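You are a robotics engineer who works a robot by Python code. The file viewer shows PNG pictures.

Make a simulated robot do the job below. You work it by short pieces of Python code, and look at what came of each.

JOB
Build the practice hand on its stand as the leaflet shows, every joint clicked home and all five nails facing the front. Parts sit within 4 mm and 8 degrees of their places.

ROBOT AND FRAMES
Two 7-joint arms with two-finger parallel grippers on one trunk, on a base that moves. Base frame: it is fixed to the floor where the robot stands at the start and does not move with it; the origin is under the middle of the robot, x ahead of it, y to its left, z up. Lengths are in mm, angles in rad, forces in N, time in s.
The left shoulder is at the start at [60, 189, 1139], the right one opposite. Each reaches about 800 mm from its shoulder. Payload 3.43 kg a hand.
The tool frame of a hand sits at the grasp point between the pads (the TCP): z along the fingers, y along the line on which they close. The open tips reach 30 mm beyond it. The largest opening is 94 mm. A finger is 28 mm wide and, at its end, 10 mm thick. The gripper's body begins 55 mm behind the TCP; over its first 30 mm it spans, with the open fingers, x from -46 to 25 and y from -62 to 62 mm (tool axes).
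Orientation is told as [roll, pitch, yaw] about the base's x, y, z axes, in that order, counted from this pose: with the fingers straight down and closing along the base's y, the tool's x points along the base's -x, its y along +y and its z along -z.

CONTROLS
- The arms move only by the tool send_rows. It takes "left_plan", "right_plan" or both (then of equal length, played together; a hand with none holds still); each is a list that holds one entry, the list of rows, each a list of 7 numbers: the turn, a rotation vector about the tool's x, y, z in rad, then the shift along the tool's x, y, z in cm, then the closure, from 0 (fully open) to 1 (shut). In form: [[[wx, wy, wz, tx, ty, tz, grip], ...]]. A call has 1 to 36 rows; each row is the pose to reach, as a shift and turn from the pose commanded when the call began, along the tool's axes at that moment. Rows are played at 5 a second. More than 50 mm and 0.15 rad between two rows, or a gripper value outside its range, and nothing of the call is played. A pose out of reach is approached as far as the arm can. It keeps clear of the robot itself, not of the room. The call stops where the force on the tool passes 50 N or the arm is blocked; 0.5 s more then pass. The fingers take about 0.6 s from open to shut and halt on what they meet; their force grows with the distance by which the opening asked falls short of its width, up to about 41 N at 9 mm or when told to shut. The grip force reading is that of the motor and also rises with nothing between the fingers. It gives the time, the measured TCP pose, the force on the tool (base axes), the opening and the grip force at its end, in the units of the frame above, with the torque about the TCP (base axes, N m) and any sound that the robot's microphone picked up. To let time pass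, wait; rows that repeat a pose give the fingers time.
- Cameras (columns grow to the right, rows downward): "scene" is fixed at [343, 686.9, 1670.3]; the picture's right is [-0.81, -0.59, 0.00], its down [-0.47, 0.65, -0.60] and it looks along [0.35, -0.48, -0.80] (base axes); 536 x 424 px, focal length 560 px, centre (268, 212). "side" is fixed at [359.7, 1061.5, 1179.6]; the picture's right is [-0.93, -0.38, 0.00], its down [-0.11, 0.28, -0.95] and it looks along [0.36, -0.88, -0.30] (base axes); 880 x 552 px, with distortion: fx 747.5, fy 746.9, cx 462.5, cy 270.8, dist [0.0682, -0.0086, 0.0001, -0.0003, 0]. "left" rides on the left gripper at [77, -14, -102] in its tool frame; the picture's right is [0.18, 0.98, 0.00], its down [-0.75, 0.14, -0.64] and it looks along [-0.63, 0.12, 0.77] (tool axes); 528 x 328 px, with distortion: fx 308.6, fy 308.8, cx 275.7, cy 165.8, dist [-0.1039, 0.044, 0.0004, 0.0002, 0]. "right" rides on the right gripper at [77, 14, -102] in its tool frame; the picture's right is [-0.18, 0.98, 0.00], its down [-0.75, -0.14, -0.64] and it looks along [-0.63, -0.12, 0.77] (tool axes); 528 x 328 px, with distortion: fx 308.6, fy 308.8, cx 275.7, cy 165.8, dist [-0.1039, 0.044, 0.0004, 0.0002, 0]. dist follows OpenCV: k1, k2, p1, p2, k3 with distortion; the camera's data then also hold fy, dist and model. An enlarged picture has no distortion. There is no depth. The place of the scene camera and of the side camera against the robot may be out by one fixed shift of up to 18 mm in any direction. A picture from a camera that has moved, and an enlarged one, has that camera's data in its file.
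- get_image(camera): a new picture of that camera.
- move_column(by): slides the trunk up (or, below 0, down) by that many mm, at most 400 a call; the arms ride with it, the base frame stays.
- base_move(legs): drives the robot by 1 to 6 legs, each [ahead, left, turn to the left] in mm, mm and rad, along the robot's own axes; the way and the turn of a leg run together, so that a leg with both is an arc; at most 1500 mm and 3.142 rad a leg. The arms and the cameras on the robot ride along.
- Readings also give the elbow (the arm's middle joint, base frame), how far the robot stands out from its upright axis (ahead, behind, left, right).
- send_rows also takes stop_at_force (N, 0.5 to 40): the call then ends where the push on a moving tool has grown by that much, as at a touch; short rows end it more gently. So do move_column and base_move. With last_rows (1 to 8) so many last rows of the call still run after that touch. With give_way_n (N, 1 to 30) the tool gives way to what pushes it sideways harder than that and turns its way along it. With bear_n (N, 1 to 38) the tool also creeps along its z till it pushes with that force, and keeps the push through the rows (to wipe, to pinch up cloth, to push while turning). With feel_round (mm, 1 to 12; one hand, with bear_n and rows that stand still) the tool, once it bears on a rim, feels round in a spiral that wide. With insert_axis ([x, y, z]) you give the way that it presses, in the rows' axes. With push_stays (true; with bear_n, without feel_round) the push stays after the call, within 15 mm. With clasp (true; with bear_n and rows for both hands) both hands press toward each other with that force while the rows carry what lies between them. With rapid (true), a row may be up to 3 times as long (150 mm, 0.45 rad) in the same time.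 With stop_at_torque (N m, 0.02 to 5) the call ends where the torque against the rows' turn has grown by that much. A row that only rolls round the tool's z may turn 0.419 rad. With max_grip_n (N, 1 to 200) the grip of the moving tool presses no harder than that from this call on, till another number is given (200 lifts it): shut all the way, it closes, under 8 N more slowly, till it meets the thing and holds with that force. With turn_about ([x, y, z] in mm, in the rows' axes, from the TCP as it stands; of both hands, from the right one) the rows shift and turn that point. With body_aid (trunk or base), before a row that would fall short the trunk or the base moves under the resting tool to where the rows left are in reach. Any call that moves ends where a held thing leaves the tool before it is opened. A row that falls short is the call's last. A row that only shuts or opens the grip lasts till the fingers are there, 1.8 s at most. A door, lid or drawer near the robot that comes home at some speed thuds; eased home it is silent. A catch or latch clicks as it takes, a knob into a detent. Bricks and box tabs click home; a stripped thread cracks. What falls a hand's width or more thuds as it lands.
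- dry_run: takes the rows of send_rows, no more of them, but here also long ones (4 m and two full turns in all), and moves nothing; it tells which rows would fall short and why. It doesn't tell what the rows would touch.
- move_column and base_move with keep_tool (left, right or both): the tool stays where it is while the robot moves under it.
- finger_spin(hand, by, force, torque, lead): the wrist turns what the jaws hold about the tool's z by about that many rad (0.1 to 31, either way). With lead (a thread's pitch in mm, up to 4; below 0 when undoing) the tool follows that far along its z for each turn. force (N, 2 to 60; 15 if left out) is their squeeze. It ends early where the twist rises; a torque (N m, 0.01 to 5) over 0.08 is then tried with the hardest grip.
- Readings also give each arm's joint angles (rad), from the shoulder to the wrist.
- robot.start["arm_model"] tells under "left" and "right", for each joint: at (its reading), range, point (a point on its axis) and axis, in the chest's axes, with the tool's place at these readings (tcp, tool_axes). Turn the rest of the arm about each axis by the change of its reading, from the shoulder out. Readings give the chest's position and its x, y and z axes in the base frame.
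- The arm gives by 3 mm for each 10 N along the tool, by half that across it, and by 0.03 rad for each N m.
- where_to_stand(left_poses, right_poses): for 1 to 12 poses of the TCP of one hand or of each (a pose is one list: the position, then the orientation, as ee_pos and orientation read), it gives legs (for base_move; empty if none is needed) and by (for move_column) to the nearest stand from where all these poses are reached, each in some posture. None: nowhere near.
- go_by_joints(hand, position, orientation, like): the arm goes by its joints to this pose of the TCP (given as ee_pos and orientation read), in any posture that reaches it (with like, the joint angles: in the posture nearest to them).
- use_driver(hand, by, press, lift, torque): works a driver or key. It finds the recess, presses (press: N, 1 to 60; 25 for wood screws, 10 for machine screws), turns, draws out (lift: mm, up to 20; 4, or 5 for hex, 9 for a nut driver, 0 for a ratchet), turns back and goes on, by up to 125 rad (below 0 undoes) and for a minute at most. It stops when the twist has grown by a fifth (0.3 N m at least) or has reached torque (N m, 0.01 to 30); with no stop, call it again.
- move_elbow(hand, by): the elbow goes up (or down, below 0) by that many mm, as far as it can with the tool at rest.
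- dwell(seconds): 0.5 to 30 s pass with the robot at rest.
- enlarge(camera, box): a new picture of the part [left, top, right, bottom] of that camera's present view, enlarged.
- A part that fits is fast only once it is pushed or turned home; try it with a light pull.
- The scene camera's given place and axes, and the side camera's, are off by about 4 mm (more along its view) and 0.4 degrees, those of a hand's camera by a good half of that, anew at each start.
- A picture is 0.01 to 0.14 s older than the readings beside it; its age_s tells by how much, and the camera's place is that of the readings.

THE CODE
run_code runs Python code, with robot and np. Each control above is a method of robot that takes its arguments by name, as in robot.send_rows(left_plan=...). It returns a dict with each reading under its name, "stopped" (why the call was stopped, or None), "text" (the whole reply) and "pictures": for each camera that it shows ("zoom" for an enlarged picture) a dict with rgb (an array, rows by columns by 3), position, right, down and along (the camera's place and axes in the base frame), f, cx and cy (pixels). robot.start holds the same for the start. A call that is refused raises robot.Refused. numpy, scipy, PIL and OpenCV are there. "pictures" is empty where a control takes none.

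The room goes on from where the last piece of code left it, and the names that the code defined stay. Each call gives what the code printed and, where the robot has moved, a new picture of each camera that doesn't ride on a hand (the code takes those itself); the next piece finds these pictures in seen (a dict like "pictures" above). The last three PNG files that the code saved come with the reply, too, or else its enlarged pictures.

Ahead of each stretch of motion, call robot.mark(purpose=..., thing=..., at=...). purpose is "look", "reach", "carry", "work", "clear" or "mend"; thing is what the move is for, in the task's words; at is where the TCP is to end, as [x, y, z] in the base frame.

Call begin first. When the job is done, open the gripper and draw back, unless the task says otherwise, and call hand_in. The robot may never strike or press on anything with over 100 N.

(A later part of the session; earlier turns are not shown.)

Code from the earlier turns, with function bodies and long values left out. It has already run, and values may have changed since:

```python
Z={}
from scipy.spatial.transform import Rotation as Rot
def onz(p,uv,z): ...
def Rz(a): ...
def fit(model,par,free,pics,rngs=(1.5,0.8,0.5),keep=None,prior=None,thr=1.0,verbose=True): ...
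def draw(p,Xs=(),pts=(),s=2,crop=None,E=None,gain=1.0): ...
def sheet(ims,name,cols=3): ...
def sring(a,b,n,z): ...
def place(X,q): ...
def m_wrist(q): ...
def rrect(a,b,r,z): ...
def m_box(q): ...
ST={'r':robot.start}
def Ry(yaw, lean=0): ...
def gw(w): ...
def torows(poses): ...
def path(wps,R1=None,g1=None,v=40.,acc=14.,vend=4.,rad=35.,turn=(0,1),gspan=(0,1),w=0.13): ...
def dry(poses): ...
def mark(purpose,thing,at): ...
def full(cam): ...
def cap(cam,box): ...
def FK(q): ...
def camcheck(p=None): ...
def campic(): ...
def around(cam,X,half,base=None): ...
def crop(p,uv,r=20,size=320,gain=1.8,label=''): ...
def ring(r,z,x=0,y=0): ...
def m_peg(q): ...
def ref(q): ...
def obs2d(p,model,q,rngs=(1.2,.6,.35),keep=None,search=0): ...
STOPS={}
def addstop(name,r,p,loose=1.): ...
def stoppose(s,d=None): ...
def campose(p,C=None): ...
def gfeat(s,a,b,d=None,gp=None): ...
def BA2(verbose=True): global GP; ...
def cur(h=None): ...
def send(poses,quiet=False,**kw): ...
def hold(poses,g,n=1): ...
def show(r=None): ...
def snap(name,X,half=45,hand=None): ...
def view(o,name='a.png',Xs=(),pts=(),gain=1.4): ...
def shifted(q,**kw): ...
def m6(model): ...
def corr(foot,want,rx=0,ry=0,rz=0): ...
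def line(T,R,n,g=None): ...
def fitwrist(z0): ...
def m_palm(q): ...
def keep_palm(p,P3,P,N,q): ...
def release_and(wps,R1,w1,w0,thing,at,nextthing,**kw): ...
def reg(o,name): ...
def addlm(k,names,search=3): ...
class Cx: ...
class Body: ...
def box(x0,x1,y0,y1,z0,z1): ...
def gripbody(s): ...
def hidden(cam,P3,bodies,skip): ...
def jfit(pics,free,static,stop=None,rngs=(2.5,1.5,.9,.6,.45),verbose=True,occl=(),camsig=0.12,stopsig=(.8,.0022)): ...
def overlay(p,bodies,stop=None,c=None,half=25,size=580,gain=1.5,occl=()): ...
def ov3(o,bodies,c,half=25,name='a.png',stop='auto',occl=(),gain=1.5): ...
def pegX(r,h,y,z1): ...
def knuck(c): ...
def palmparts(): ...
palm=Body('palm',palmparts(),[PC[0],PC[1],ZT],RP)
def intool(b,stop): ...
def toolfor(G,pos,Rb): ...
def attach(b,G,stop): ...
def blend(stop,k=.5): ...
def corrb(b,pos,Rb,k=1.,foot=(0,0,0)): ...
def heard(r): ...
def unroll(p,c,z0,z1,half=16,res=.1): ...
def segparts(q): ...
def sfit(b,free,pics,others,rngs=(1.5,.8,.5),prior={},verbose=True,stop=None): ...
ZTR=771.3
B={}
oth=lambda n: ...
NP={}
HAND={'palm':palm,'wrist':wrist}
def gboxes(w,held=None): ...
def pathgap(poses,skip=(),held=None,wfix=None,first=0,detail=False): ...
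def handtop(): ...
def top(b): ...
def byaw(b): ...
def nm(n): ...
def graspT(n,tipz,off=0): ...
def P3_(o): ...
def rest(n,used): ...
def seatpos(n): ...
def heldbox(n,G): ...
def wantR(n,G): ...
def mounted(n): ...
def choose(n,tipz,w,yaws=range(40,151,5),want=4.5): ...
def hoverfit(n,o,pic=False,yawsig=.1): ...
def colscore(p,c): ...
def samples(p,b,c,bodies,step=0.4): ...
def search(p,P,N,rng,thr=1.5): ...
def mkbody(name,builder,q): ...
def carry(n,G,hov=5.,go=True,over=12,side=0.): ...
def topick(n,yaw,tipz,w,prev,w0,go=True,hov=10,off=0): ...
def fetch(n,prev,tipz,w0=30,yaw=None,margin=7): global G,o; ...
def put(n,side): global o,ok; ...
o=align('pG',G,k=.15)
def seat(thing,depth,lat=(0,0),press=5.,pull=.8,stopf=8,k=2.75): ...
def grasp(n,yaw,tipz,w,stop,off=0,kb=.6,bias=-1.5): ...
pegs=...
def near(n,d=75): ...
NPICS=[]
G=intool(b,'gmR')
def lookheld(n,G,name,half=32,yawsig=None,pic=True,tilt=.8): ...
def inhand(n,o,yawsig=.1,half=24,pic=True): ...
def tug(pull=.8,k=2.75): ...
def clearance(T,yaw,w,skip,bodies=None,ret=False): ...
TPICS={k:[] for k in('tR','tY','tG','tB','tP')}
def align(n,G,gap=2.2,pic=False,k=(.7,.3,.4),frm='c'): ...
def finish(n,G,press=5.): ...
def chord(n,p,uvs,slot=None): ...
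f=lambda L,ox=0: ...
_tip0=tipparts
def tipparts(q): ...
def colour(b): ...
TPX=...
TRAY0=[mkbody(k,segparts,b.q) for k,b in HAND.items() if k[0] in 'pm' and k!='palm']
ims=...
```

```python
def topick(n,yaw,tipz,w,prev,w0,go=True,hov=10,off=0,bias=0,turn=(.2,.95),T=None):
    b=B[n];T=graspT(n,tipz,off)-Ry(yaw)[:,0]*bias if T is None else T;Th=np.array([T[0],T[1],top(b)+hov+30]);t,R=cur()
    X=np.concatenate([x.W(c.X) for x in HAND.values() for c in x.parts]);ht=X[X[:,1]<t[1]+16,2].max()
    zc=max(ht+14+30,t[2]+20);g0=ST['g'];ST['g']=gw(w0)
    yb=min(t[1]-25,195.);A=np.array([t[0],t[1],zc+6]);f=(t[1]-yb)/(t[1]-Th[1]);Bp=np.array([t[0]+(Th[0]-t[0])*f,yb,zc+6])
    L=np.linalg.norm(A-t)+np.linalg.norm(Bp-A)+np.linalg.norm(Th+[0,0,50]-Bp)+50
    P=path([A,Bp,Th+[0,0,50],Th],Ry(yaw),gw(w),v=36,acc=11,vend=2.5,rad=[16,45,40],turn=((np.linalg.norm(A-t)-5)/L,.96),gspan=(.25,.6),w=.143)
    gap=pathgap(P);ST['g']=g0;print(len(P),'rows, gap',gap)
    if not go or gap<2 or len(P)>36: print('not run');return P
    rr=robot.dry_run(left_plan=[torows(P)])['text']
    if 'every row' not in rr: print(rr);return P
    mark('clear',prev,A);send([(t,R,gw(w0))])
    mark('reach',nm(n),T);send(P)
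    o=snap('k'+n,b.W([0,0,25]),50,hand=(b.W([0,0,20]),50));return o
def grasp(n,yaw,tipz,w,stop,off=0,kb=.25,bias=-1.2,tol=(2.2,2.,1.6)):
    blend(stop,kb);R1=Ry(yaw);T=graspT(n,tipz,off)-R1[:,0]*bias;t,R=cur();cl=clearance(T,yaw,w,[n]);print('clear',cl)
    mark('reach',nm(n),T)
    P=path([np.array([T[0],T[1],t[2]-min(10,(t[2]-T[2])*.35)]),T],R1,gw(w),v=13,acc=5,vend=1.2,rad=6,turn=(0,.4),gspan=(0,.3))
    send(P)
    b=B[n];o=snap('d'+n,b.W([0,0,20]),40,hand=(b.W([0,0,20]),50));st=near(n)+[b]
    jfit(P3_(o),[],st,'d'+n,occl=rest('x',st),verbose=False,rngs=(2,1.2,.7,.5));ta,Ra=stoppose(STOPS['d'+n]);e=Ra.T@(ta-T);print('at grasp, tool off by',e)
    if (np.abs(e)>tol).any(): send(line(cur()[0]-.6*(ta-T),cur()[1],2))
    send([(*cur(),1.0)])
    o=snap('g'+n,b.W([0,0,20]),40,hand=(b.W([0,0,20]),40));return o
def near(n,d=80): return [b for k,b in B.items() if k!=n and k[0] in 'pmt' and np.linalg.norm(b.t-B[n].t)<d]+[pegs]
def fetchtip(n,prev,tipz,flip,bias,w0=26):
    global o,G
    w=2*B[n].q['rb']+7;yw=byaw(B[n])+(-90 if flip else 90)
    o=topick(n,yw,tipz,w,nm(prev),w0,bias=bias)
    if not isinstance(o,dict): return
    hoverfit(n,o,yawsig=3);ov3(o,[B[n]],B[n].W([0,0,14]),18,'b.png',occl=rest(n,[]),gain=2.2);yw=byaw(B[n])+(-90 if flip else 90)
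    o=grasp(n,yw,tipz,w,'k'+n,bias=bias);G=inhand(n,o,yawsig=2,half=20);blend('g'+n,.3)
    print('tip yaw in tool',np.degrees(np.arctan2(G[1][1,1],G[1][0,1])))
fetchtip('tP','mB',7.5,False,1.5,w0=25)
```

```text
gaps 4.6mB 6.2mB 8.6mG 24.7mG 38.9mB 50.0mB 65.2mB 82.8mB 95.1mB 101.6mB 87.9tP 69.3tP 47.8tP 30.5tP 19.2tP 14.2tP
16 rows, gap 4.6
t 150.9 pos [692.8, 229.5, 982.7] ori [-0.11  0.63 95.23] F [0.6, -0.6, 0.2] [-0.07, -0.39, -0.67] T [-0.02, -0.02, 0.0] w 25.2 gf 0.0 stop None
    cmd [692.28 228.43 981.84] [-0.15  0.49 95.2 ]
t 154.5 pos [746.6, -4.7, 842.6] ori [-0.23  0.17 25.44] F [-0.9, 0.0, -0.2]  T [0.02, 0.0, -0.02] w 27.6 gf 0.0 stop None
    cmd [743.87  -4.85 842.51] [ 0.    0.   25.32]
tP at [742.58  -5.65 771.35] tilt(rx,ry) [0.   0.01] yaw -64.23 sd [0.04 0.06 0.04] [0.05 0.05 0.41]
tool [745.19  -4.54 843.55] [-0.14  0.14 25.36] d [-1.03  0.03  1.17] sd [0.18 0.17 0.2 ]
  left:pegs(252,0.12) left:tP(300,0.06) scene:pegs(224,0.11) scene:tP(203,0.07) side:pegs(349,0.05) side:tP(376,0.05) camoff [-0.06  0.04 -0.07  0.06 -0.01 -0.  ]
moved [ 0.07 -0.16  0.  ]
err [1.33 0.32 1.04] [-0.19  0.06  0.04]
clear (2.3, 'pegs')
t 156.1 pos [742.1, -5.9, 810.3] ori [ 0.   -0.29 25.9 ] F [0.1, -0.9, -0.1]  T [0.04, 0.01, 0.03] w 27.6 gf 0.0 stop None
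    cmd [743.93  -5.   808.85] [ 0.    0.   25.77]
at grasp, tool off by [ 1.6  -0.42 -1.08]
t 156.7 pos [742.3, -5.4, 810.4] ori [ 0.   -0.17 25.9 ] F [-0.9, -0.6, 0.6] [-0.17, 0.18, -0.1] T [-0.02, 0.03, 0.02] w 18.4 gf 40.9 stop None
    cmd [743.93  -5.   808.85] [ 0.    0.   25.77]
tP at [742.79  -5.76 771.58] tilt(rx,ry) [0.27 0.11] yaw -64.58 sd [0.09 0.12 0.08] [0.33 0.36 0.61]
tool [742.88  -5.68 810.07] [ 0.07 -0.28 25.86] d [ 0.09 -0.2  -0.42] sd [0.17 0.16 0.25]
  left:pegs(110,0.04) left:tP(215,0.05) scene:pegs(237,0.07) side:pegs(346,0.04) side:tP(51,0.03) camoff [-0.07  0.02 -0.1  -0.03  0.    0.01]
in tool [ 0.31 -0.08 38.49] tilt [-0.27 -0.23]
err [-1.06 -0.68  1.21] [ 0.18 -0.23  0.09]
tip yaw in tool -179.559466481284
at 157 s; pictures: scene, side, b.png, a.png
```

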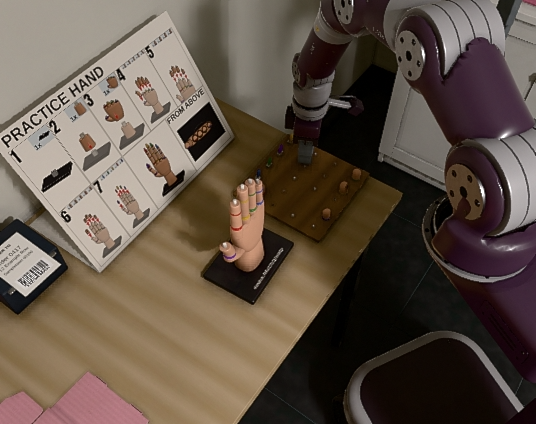

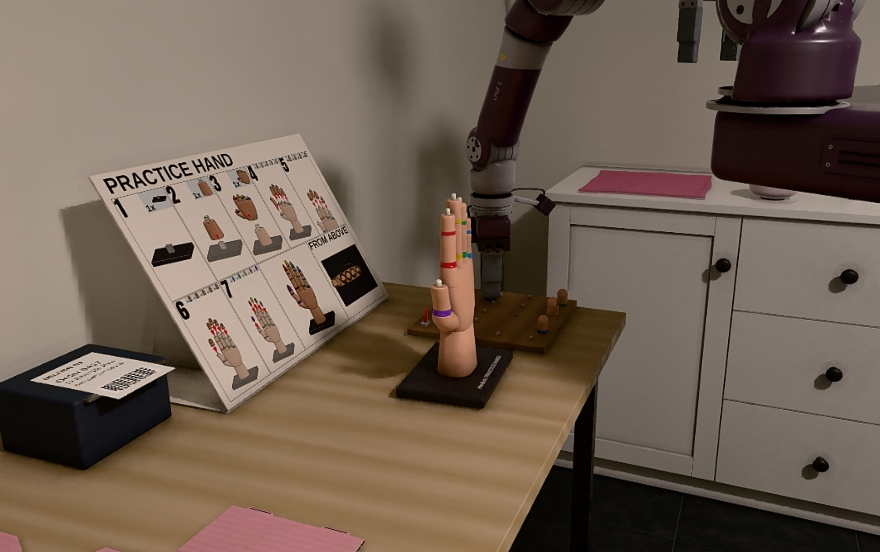

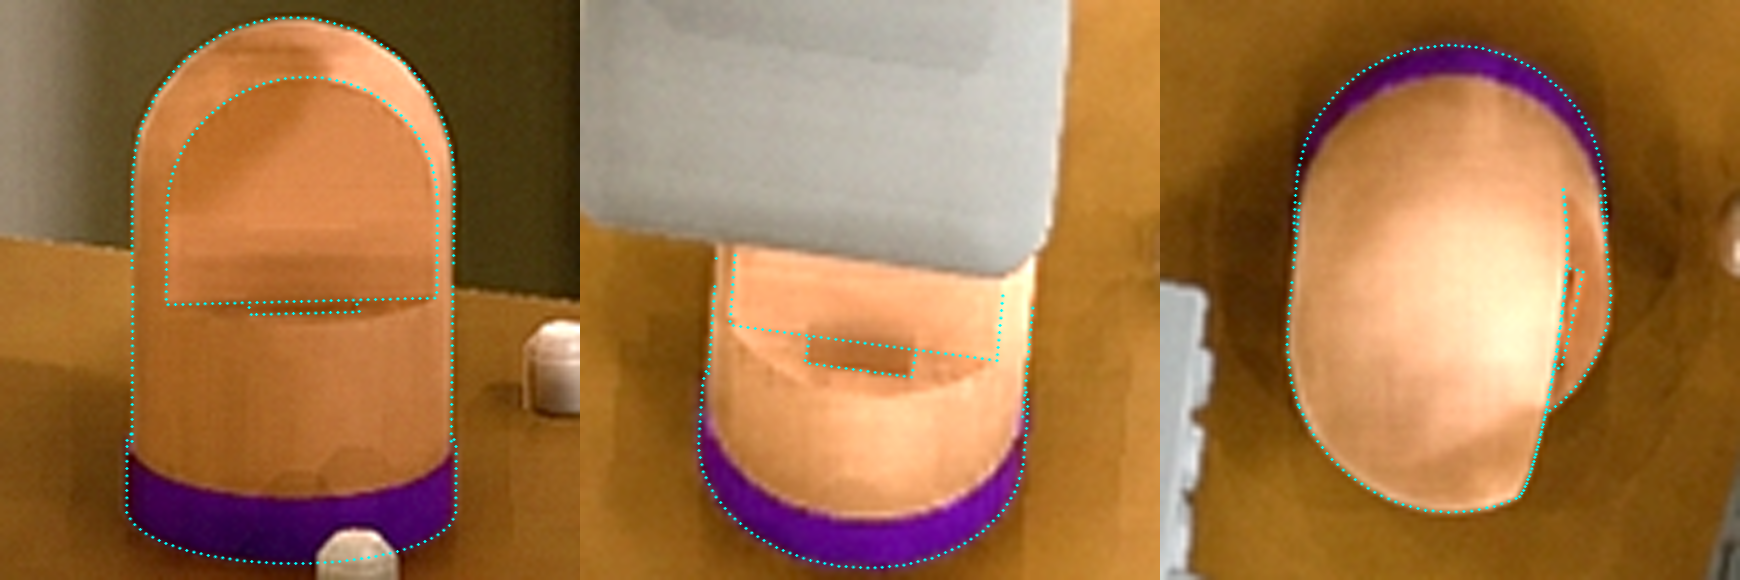

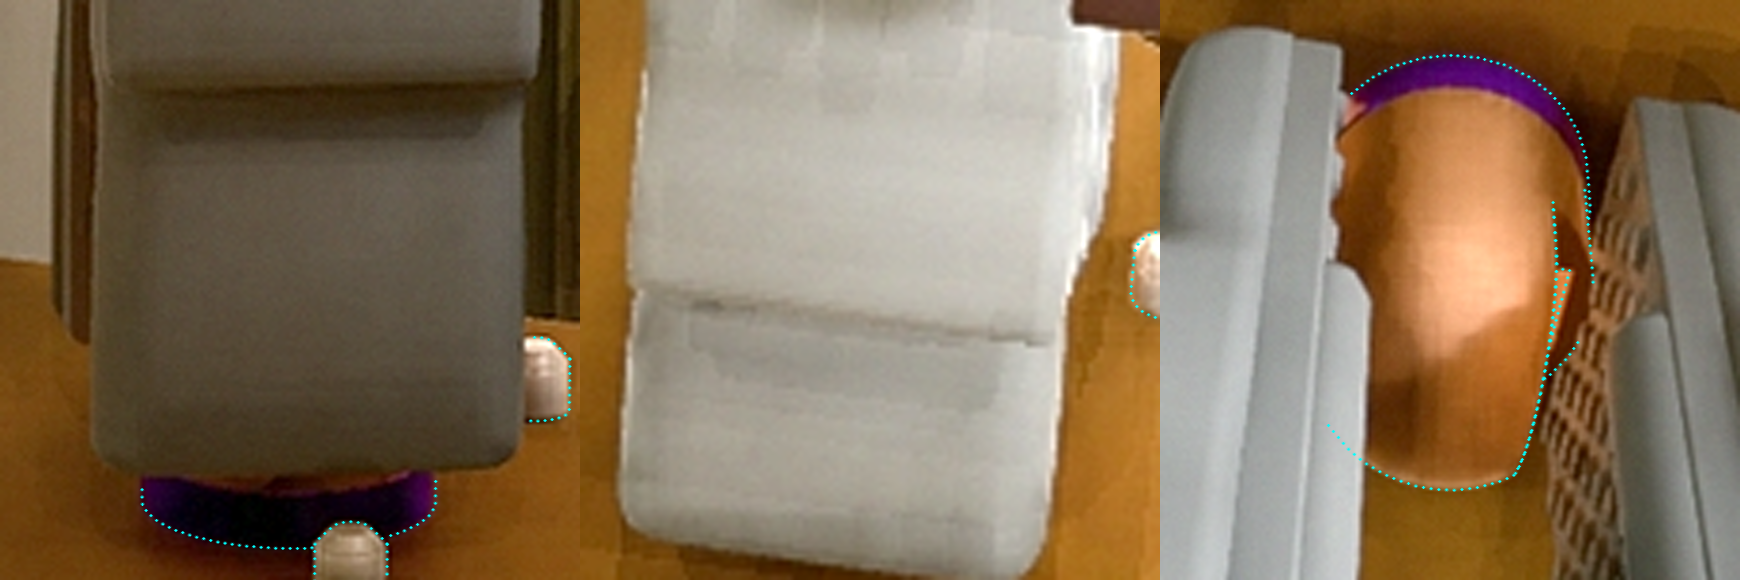

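```python
NP2=[]
for k in('nY','nP','nG'):
    p=around('left',NP[k]-[0,0,14],22,o['full']);p['stop']='gtP';NP2.append(p)
sheet([draw(p,s=1.1,gain=2) for p in NP2],'b.png')
def carry(n,G,hov=5.,go=True,over=12,side=0.):
    f,pt=seatpos(n);T,R=toolfor(G,pt+[0,0,hov]+palm.R[:,1]*side,wantR(n,G));t=cur()[0];dz=G[0][2]
    ylim=(f-palm.t)@palm.R[:,1]+12
    X=np.concatenate([b.W(c.X) for b in HAND.values() for c in b.parts]);ht=X[(X-palm.t)@palm.R[:,1]<ylim-6,2].max()
    zc=max(ht+over+dz,T[2]+20)
    y1=min(palm.t[1]-33-10-30,T[1]-40)
    fr=(y1-t[1])/(T[1]-t[1]);Bp=np.array([t[0]+(T[0]-t[0])*fr,y1,zc+3]);A=t+[0,0,75];C=np.array([T[0],T[1],zc+3])
    l=np.cumsum([75,np.linalg.norm(Bp-A),np.linalg.norm(C-Bp),np.linalg.norm(T-C)])
    P=path([A,Bp,C,T],R,1.0,v=36,acc=10,vend=2.5,rad=[35,45,20],turn=(30/l[3],(l[1]+.3*(l[2]-l[1]))/l[3]*.95),w=.143)
    gap=pathgap(P,[n],heldbox(n,G),wfix=ST['r']['left_gripper_width']);print(len(P),'rows',gap)
    if not go or gap<1.5 or len(P)>36: print('not run');return
    rr=robot.dry_run(left_plan=[torows(P)])['text']
    if 'every row' not in rr: print(rr);return
    mark('carry',nm(n),T-(pt-f)-[0,0,hov]);send(P)
    return lookheld(n,G,'c'+n,yawsig=1. if n[0]=='t' else None)
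o=carry('tP',G,side=3.5)
```

```text
gaps 26.2nY 29.5nY 31.0nY 47.7nP 69.2nP 89.8nG 105.7mB 100.9mB 87.8mB 70.0mB 60.1mB 48.5mB 29.2mG 15.6mY 14.9mY 21.3mY 21.3mR 18.2mR 17.6mR 10.7pP 4.9pP
21 rows 4.9
t 161.4 pos [683.8, 336.5, 957.9] ori [-0.23 -0.29 95.63] F [0.0, -0.1, 0.4]  T [0.01, 0.02, 0.02] w 18.4 gf 40.7 stop None
    cmd [682.61 335.25 956.76] [-0.23 -0.27 95.64]
tP at [683.81 333.6  918.3 ] tilt(rx,ry) [ 1.03 -0.14] yaw 3.10 sd [0.08 0.1  0.06] [0.34 0.24 0.56]
tool [683.25 335.83 956.86] [-0.2  -0.45 95.64] d [-0.35 -0.41 -1.07] sd [0.14 0.13 0.22]
  left:mR(182,0.10) left:mY(138,0.07) left:pP(55,0.10) left:pR(45,0.11) left:palm(66,0.08) left:tP(133,0.08) scene:pP(95,0.16) scene:palm(254,0.07) scene:tP(64,0.05) side:mB(34,0.08) side:pB(80,0.06) side:pG(97,0.06) side:pP(304,0.06) side:pY(28,0.10) side:palm(276,0.14) side:tP(166,0.11) camoff [-0.04  0.14  0.02  0.04 -0.01  0.03]
in tool [ 2.58 -0.21 38.54] was [ 0.31 -0.08 38.49]
err [0.64 0.58 0.1 ] [0.18 0.05 0.  ]
foot - seat [ 0.64  1.94 12.44]
at 161 s; pictures: scene, side, b.png, a.png
```

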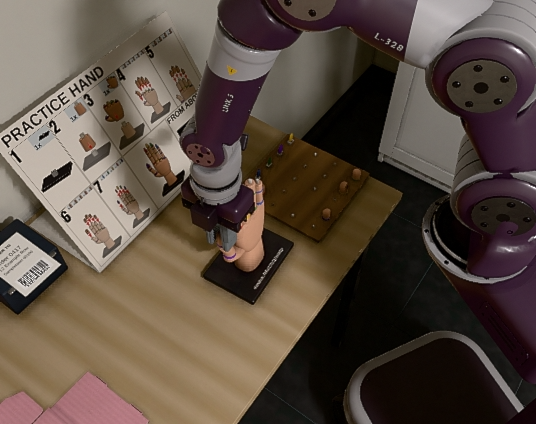

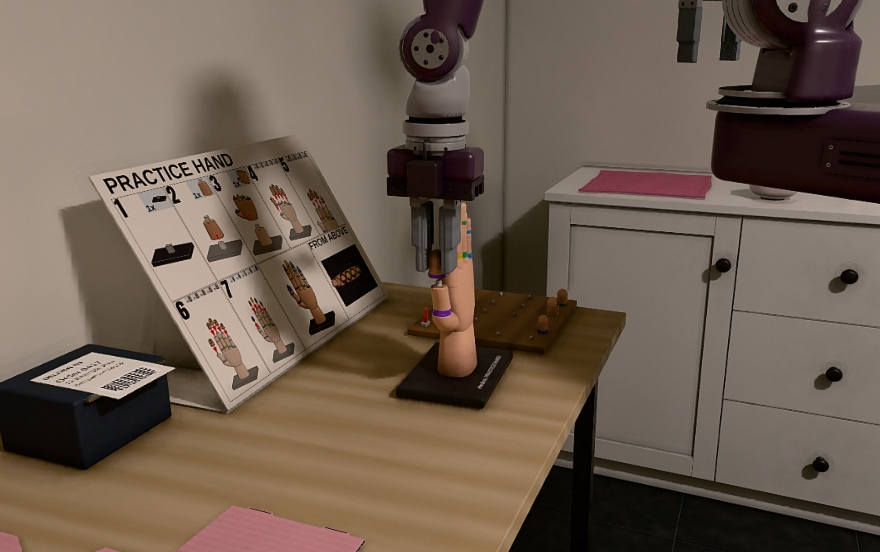

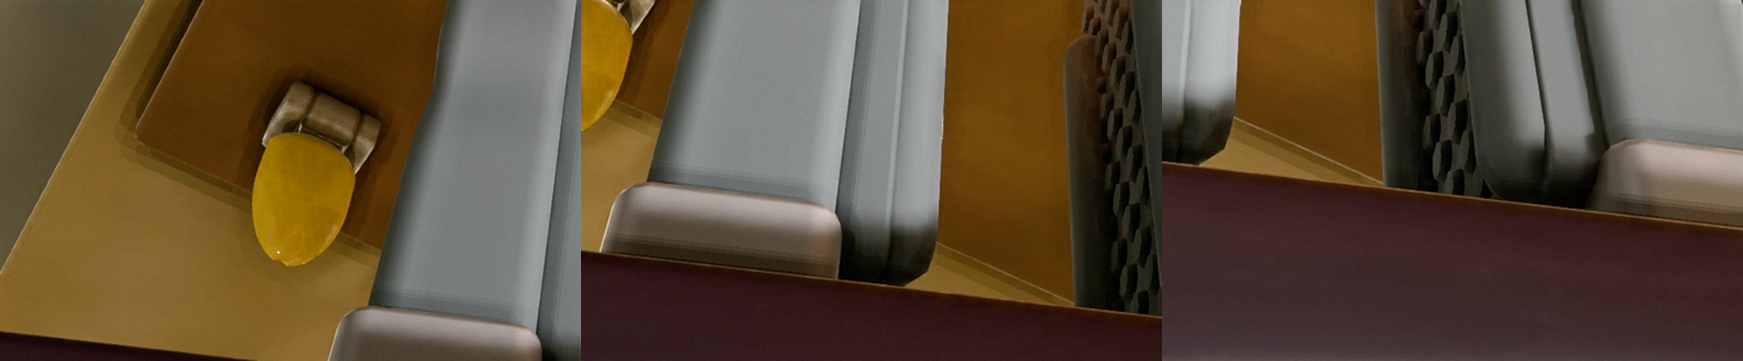

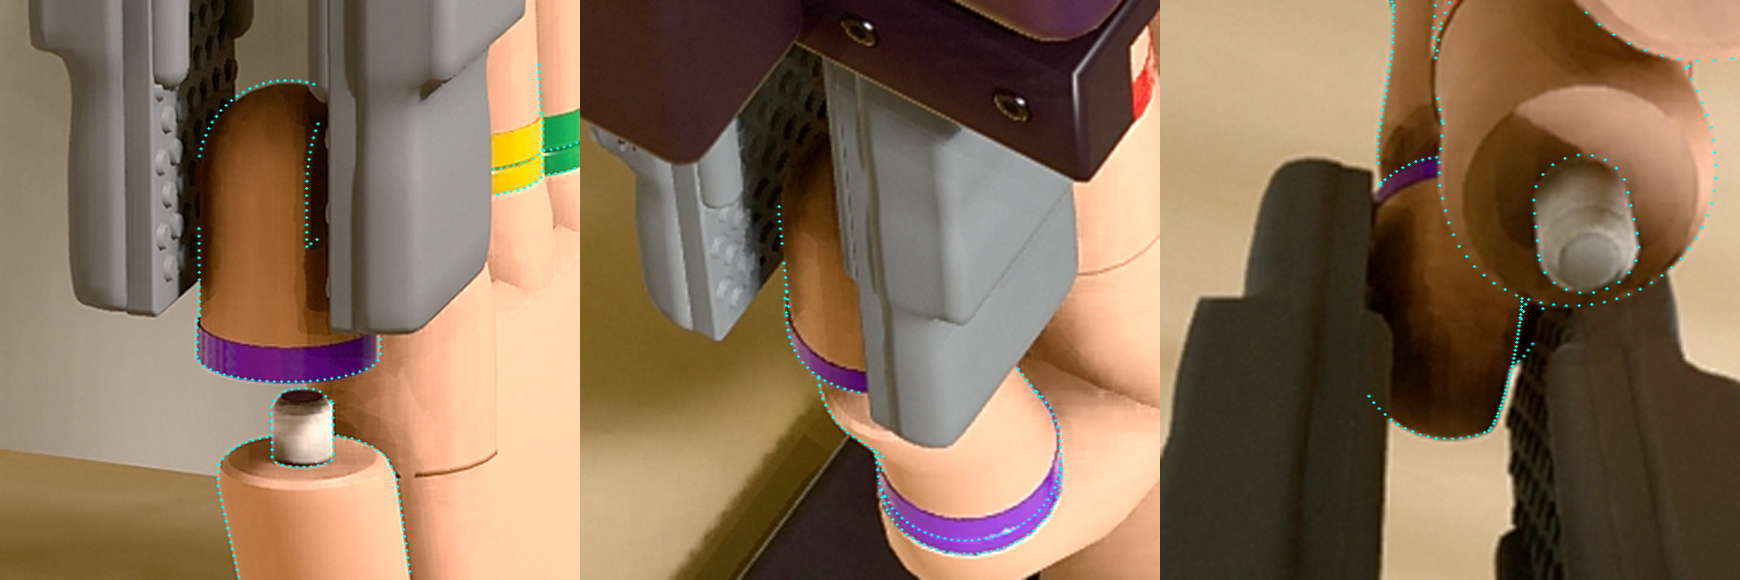

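```python
b=B['tP'];st=[x for k,x in HAND.items() if k!='wrist']
jfit(P3_(o),[(b,[2,2,2,4,4,6])],st,'ctP',rngs=(1.2,.9,.6,.4,.35))
G2=intool(b,'ctP');print(G2[0],np.degrees(G2[1][:2,2]),np.degrees(np.arctan2(G2[1][1,1],G2[1][0,1])),b.t-seatpos('tP')[0])
ov3(o,[b]+st,b.W([0,0,12]),22,gain=2.3)
print(ST['r']['left_gripper_width'])
```

```text
tP at [683.83 333.59 918.28] tilt(rx,ry) [ 1.37 -0.45] yaw 1.10 sd [0.09 0.1  0.06] [0.37 0.25 0.47]
tool [683.18 335.81 956.78] [-0.18 -0.42 95.69] d [-0.41 -0.43 -1.15] sd [0.14 0.13 0.22]
  left:mR(180,0.07) left:mY(134,0.06) left:pP(58,0.18) left:pR(50,0.10) left:palm(65,0.08) left:tP(128,0.08) scene:pP(93,0.16) scene:palm(251,0.08) scene:tP(65,0.05) side:mB(34,0.08) side:pB(81,0.06) side:pG(96,0.06) side:pP(300,0.06) side:pY(26,0.10) side:palm(260,0.13) side:tP(146,0.06) camoff [-0.03  0.14  0.01  0.05 -0.01  0.03]
[ 2.55 -0.3  38.48] [0.9  0.41] -175.41941438797915 [ 0.66  1.93 12.41]
18.4
at 161 s; pictures: a.png
```

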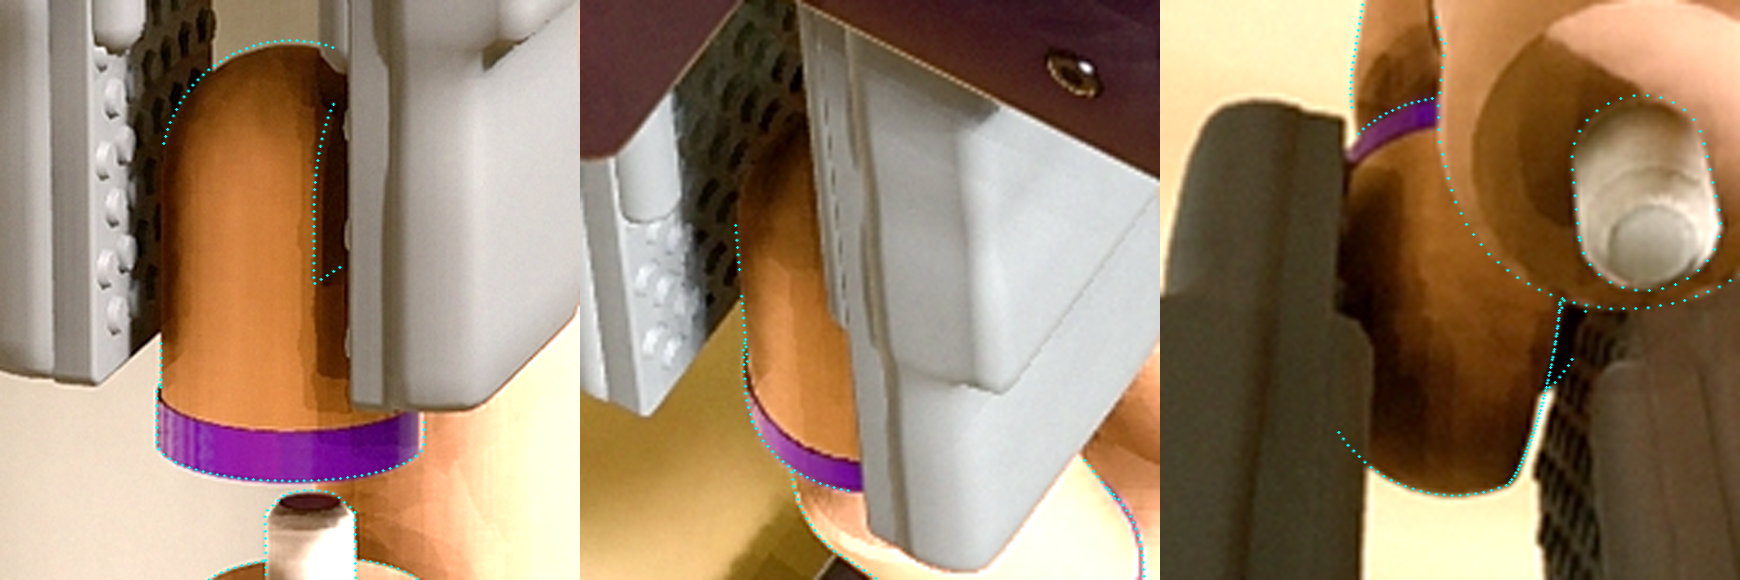

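```python
def align(n,G,gap=2.2,pic=False,k=(.7,.3,.4),frm='c',kt=.3):
    b=B[n];f,pt=seatpos(n);keyed=(n[0]=='t' or n=='pP')
    err=stoppose(STOPS[frm+n])[0]-cur()[0]
    aim=pt+[0,0,gap]+np.array(k)*np.clip(err,-2,2)
    rv=Rot.from_matrix((Rz(np.radians(byaw(palm) if keyed else byaw(b))))@b.R.T).as_rotvec();tl=np.degrees(np.linalg.norm(rv[:2]))
    rv[:2]*=kt if tl<.9 else .8
    T,R=corrb(b,aim,Rot.from_rotvec(rv).as_matrix()@b.R,1);mark('carry',nm(n),T-[0,0,gap+7.3]);P=line(T,R,3);t=cur()[0];ex=palm.R[:,0]
    for i,u in((0,.8),(1,1.)): P[i]=(P[i][0]+ex*(((T-t)@ex)*u-(P[i][0]-t)@ex),P[i][1],P[i][2])
    send(P)
    return lookheld(n,G,'a'+n,pic=pic,yawsig=3 if n[0]=='t' else None,tilt=1.2 if n[0]=='t' else .8,half=24)
G=G2
o=align('tP',G,pic=True)
```

```text
t 162.3 pos [683.2, 333.1, 953.5] ori [ 0.4   0.74 99.52] F [0.6, -0.4, -0.1]  T [0.01, -0.01, 0.01] w 18.4 gf 41.1 stop None
    cmd [682.43 334.14 953.92] [ 0.24  0.79 99.73]
tP at [683.38 330.79 915.33] tilt(rx,ry) [0.86 0.27] yaw 8.27 sd [0.09 0.1  0.06] [0.36 0.24 0.5 ]
tool [682.92 333.57 953.68] [ 0.53  0.62 99.64] d [-0.07  0.03  0.4 ] sd [0.14 0.12 0.2 ]
  left:mR(188,0.09) left:mY(162,0.10) left:pP(59,0.25) left:pR(52,0.20) left:pY(13,0.16) left:palm(94,0.14) left:tP(112,0.07) scene:pP(95,0.18) scene:palm(258,0.08) scene:tP(58,0.07) side:mB(28,0.09) side:mR(14,0.15) side:pB(81,0.06) side:pG(91,0.06) side:pP(288,0.07) side:pR(40,0.07) side:pY(21,0.13) side:palm(273,0.14) side:tP(160,0.08) camoff [-0.03  0.14  0.    0.06 -0.    0.  ]
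in tool [ 2.4  -0.34 38.38] was [ 2.55 -0.3  38.48]
err [ 0.49 -0.57 -0.24] [ 0.11  0.32 -0.1 ]
foot - seat [ 0.2  -0.86  9.46]
at 162 s; pictures: scene, side, a.png
```

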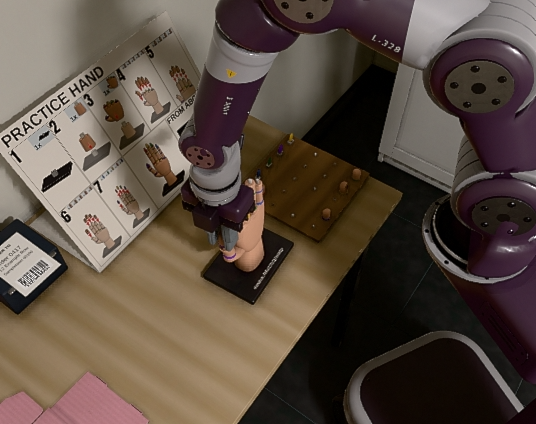

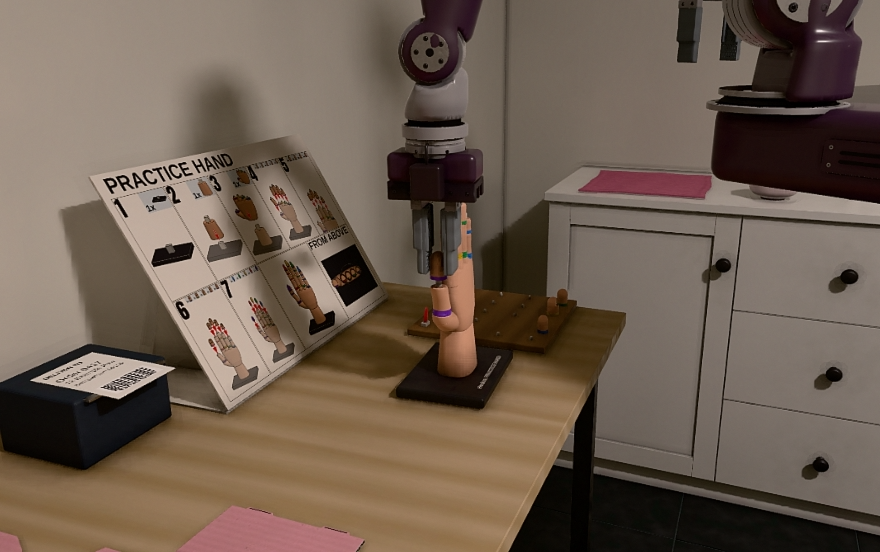

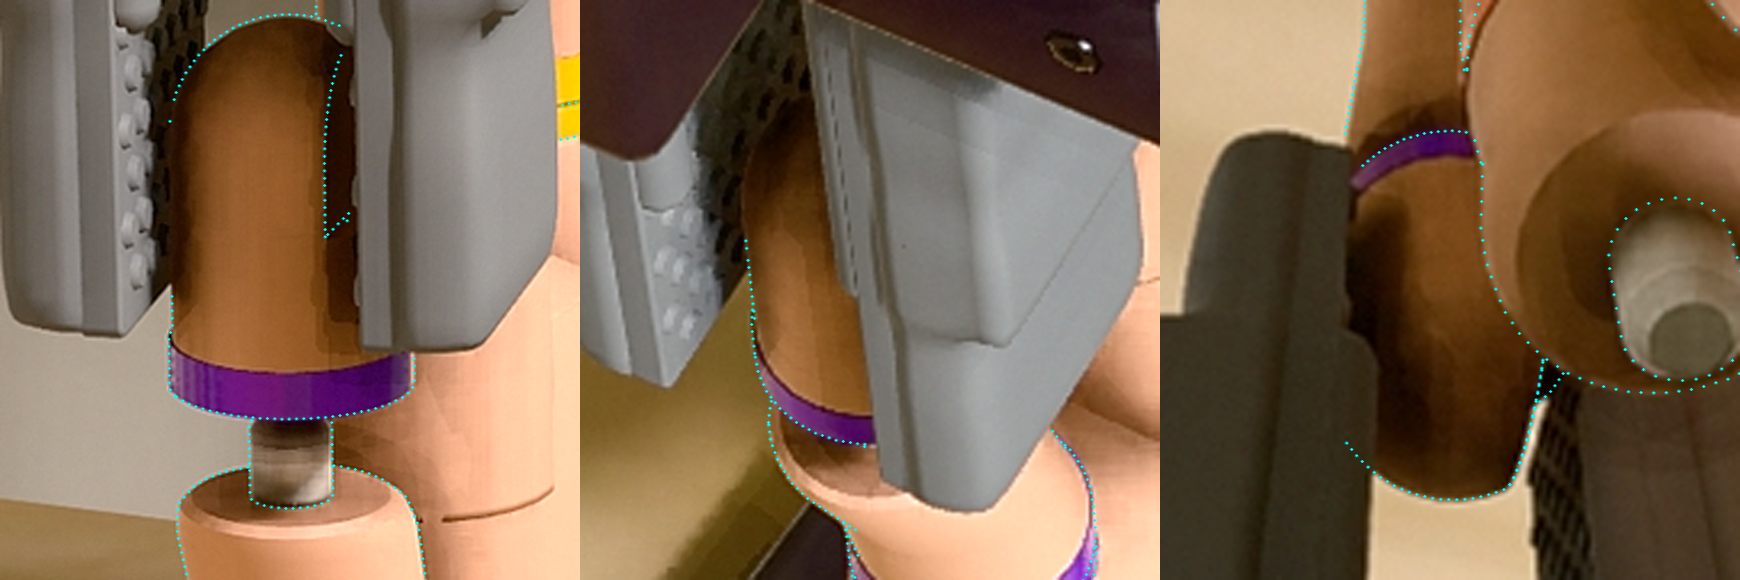

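```python
def seat(thing,depth,lat=(0,0),press=5.,pull=.8,stopf=8,k=2.75,dyaw=0,foot=None):
    t,R=cur();g=ST['g']
    if dyaw: Q=Rz(np.radians(dyaw));t=foot+Q@(t-foot);R=Q@R
    t1=t+[lat[0],lat[1],0];mark('work',thing,t1-[0,0,depth]);z0=stoppose(STOPS[list(STOPS)[-1]])[0][2]
    n=max(int(np.ceil((depth-1)/3.5)),1);ds=[0.6]+list(np.linspace(0.6,depth+.3,n+1)[1:])
    r=send([(t1-[0,0,d],R,g) for d in ds],stop_at_force=stopf);snap_=heard(r);ST['cmd']=(ST['cmd'][0],R)
    if r['stopped'] and not snap_ and z0-r['left_ee_pos'][2]<depth-2.5: print('STOPPED on the way in');return False
    if not snap_:
        t2=cur()[0]
        r=send([(t2-[0,0,d],R,g) for d in np.linspace(0,press,4)[1:]],stop_at_force=30);snap_+=heard(r)
        if not snap_: print('no snap');return False
    return tug(pull,k)
def finish(n,G,press=5.,dyaw=0):
    b=B[n];f,pt=seatpos(n);e=b.t-f
    if np.linalg.norm(e[:2])>2.0 or e[2]<7.3 and np.linalg.norm(e[:2])>1.1: print('too far off');return False
    ok=seat(nm(n),e[2],lat=-.7*e[:2],press=press,dyaw=dyaw,foot=b.t)
    o=lookheld(n,G,'i'+n,yawsig=3 if n[0]=='t' else None,half=24);return ok
G=intool(B['tP'],'atP')
ok=finish('tP',G,dyaw=-1.8)
```

```text
t 163.9 pos [682.5, 334.5, 946.5] ori [ 0.34  0.63 98.09] F [-0.4, -0.5, -0.5]  T [0.03, 0.01, 0.04] w 18.4 gf 40.6 stop stopped in row 4 (left hand): the force on the tool changed by as much as was asked; the commanded pose now lies on the row's line, as far along as the tool got
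    ["stopped in row 4 (left hand): the force on the tool changed by as much as was asked; the commanded pose now lies on the row's line, as far along as the tool got"]
    cmd [682.5 334.5 946.5] [ 0.24  0.79 99.73]
t 164.8 pos [682.1, 335.2, 946.7] ori [ 0.    0.63 98.09] F [1.1, 1.4, 10.8]  T [0.06, -0.01, 0.02] w 18.4 gf 41.1 stop None
    cmd [682.5 334.5 941.5] [ 0.24  0.79 97.93]
no snap
tP at [682.97 332.02 908.54] tilt(rx,ry) [1.17 0.09] yaw 6.75 sd [0.09 0.11 0.06] [0.36 0.24 0.56]
tool [682.39 334.58 946.93] [ 0.19  0.44 98.14] d [ 0.08 -0.67  0.13] sd [0.13 0.13 0.18]
  left:mR(181,0.07) left:mY(164,0.09) left:pP(57,0.29) left:pR(53,0.10) left:pY(15,0.05) left:palm(89,0.14) left:tP(75,0.05) scene:pP(67,0.26) scene:palm(241,0.09) scene:tP(54,0.10) side:pB(63,0.04) side:pG(61,0.05) side:pP(219,0.07) side:pR(43,0.30) side:pY(4,0.09) side:palm(300,0.14) side:tP(175,0.05) camoff [-0.07  0.3  -0.01  0.14 -0.    0.02]
in tool [ 2.32 -0.34 38.41] was [ 2.4  -0.34 38.38]
err [-0.11  0.08  5.43] [ 0.35 -0.    0.21]
foot - seat [-0.2   0.37  2.67]
at 165 s; pictures: scene, side, a.png
```

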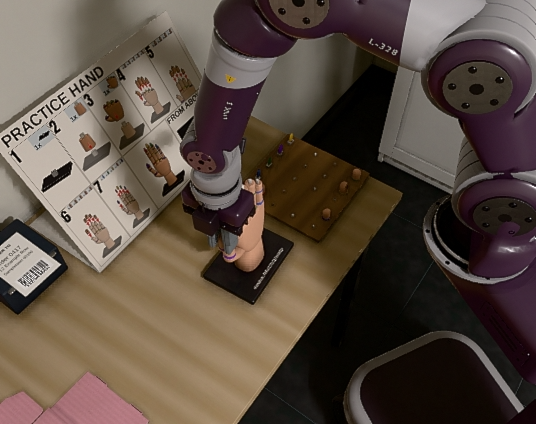

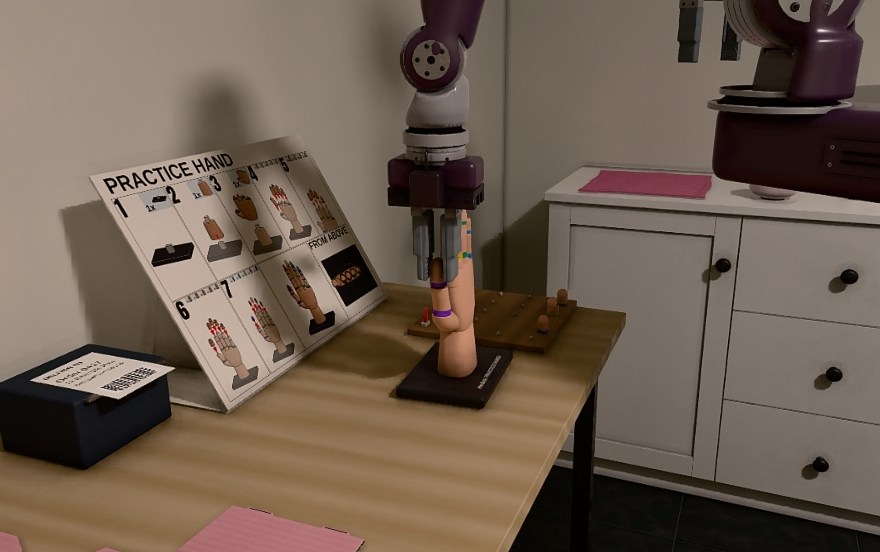

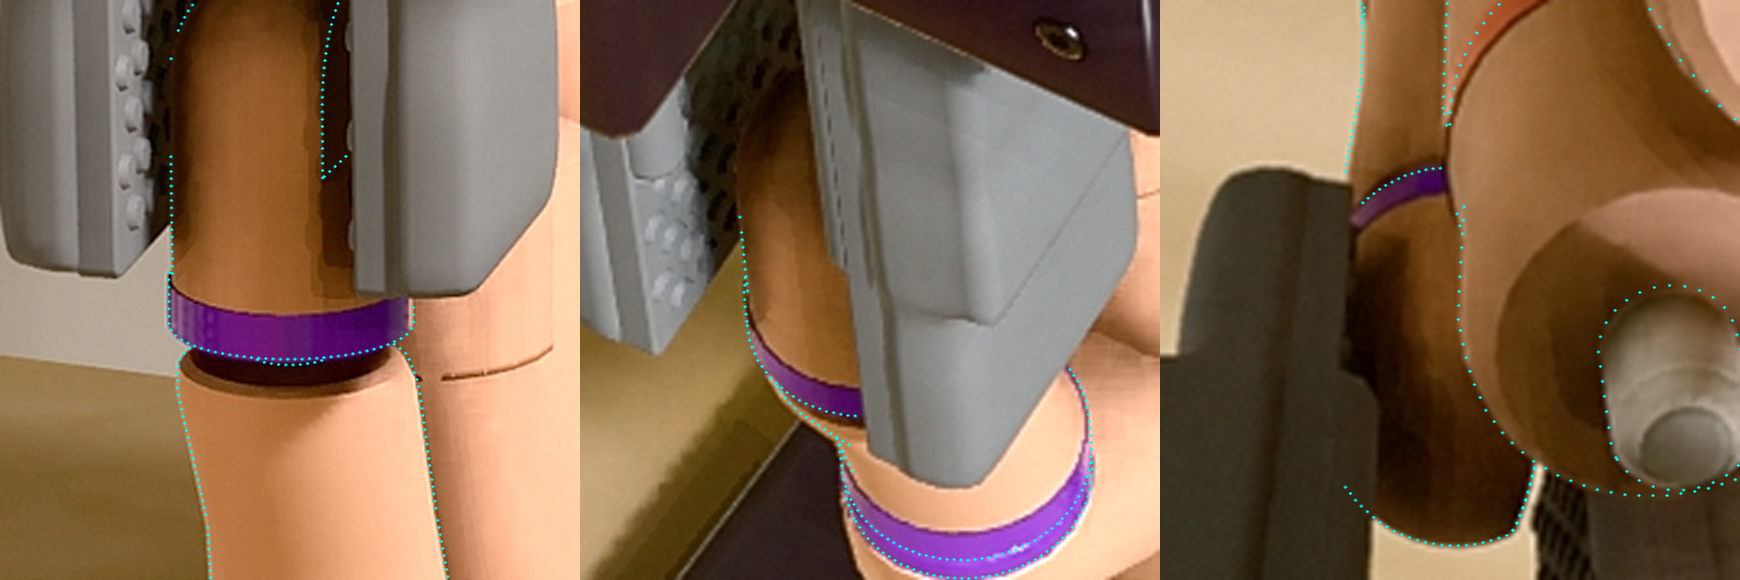

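```python
t,R=cur();b=B['tP'];Q=Rot.from_rotvec(np.radians([-.8,0,0])).as_matrix();piv=b.t+[0,0,3]+(t-stoppose(STOPS['itP'])[0])
t1=piv+Q@(t-piv)+[.1,0,0];R1=Q@R
mark('work',nm('tP'),t1-[0,0,3.5])
r=send([(t1-[0,0,d],R1,1.) for d in(0,1.2,2.4,3.6)])
o=lookheld('tP',G,'itP',yawsig=3,half=24)
```

```text
t 165.7 pos [682.6, 334.7, 943.1] ori [ 0.    1.49 98.03] F [-0.1, 2.0, 13.4]  T [0.04, -0.02, -0.04] w 18.4 gf 41.0 stop None
    ['heard: snap']
    cmd [682.6  334.99 937.86] [ 0.35  1.58 97.94]
tP at [683.04 331.86 905.67] tilt(rx,ry) [-0.05 -0.05] yaw 7.16 sd [0.09 0.1  0.07] [0.36 0.24 0.56]
tool [682.44 335.04 944.08] [ 0.16  1.38 98.14] d [-0.49 -0.18  0.55] sd [0.13 0.13 0.18]
  left:mR(179,0.08) left:mY(157,0.09) left:pP(53,0.22) left:pR(58,0.12) left:pY(11,0.10) left:palm(95,0.15) left:tP(77,0.04) scene:pP(55,0.27) scene:palm(231,0.11) scene:tP(52,0.07) side:pB(53,0.05) side:pG(50,0.06) side:pP(199,0.06) side:pR(50,0.20) side:palm(293,0.15) side:tP(176,0.06) camoff [-0.04  0.33  0.03  0.1  -0.01 -0.  ]
in tool [ 2.31 -0.25 38.48] was [ 2.4  -0.34 38.38]
err [-0.16  0.05  6.22] [ 0.23 -0.16  0.21]
foot - seat [-0.13  0.21 -0.2 ]
at 166 s; pictures: scene, side, a.png
```

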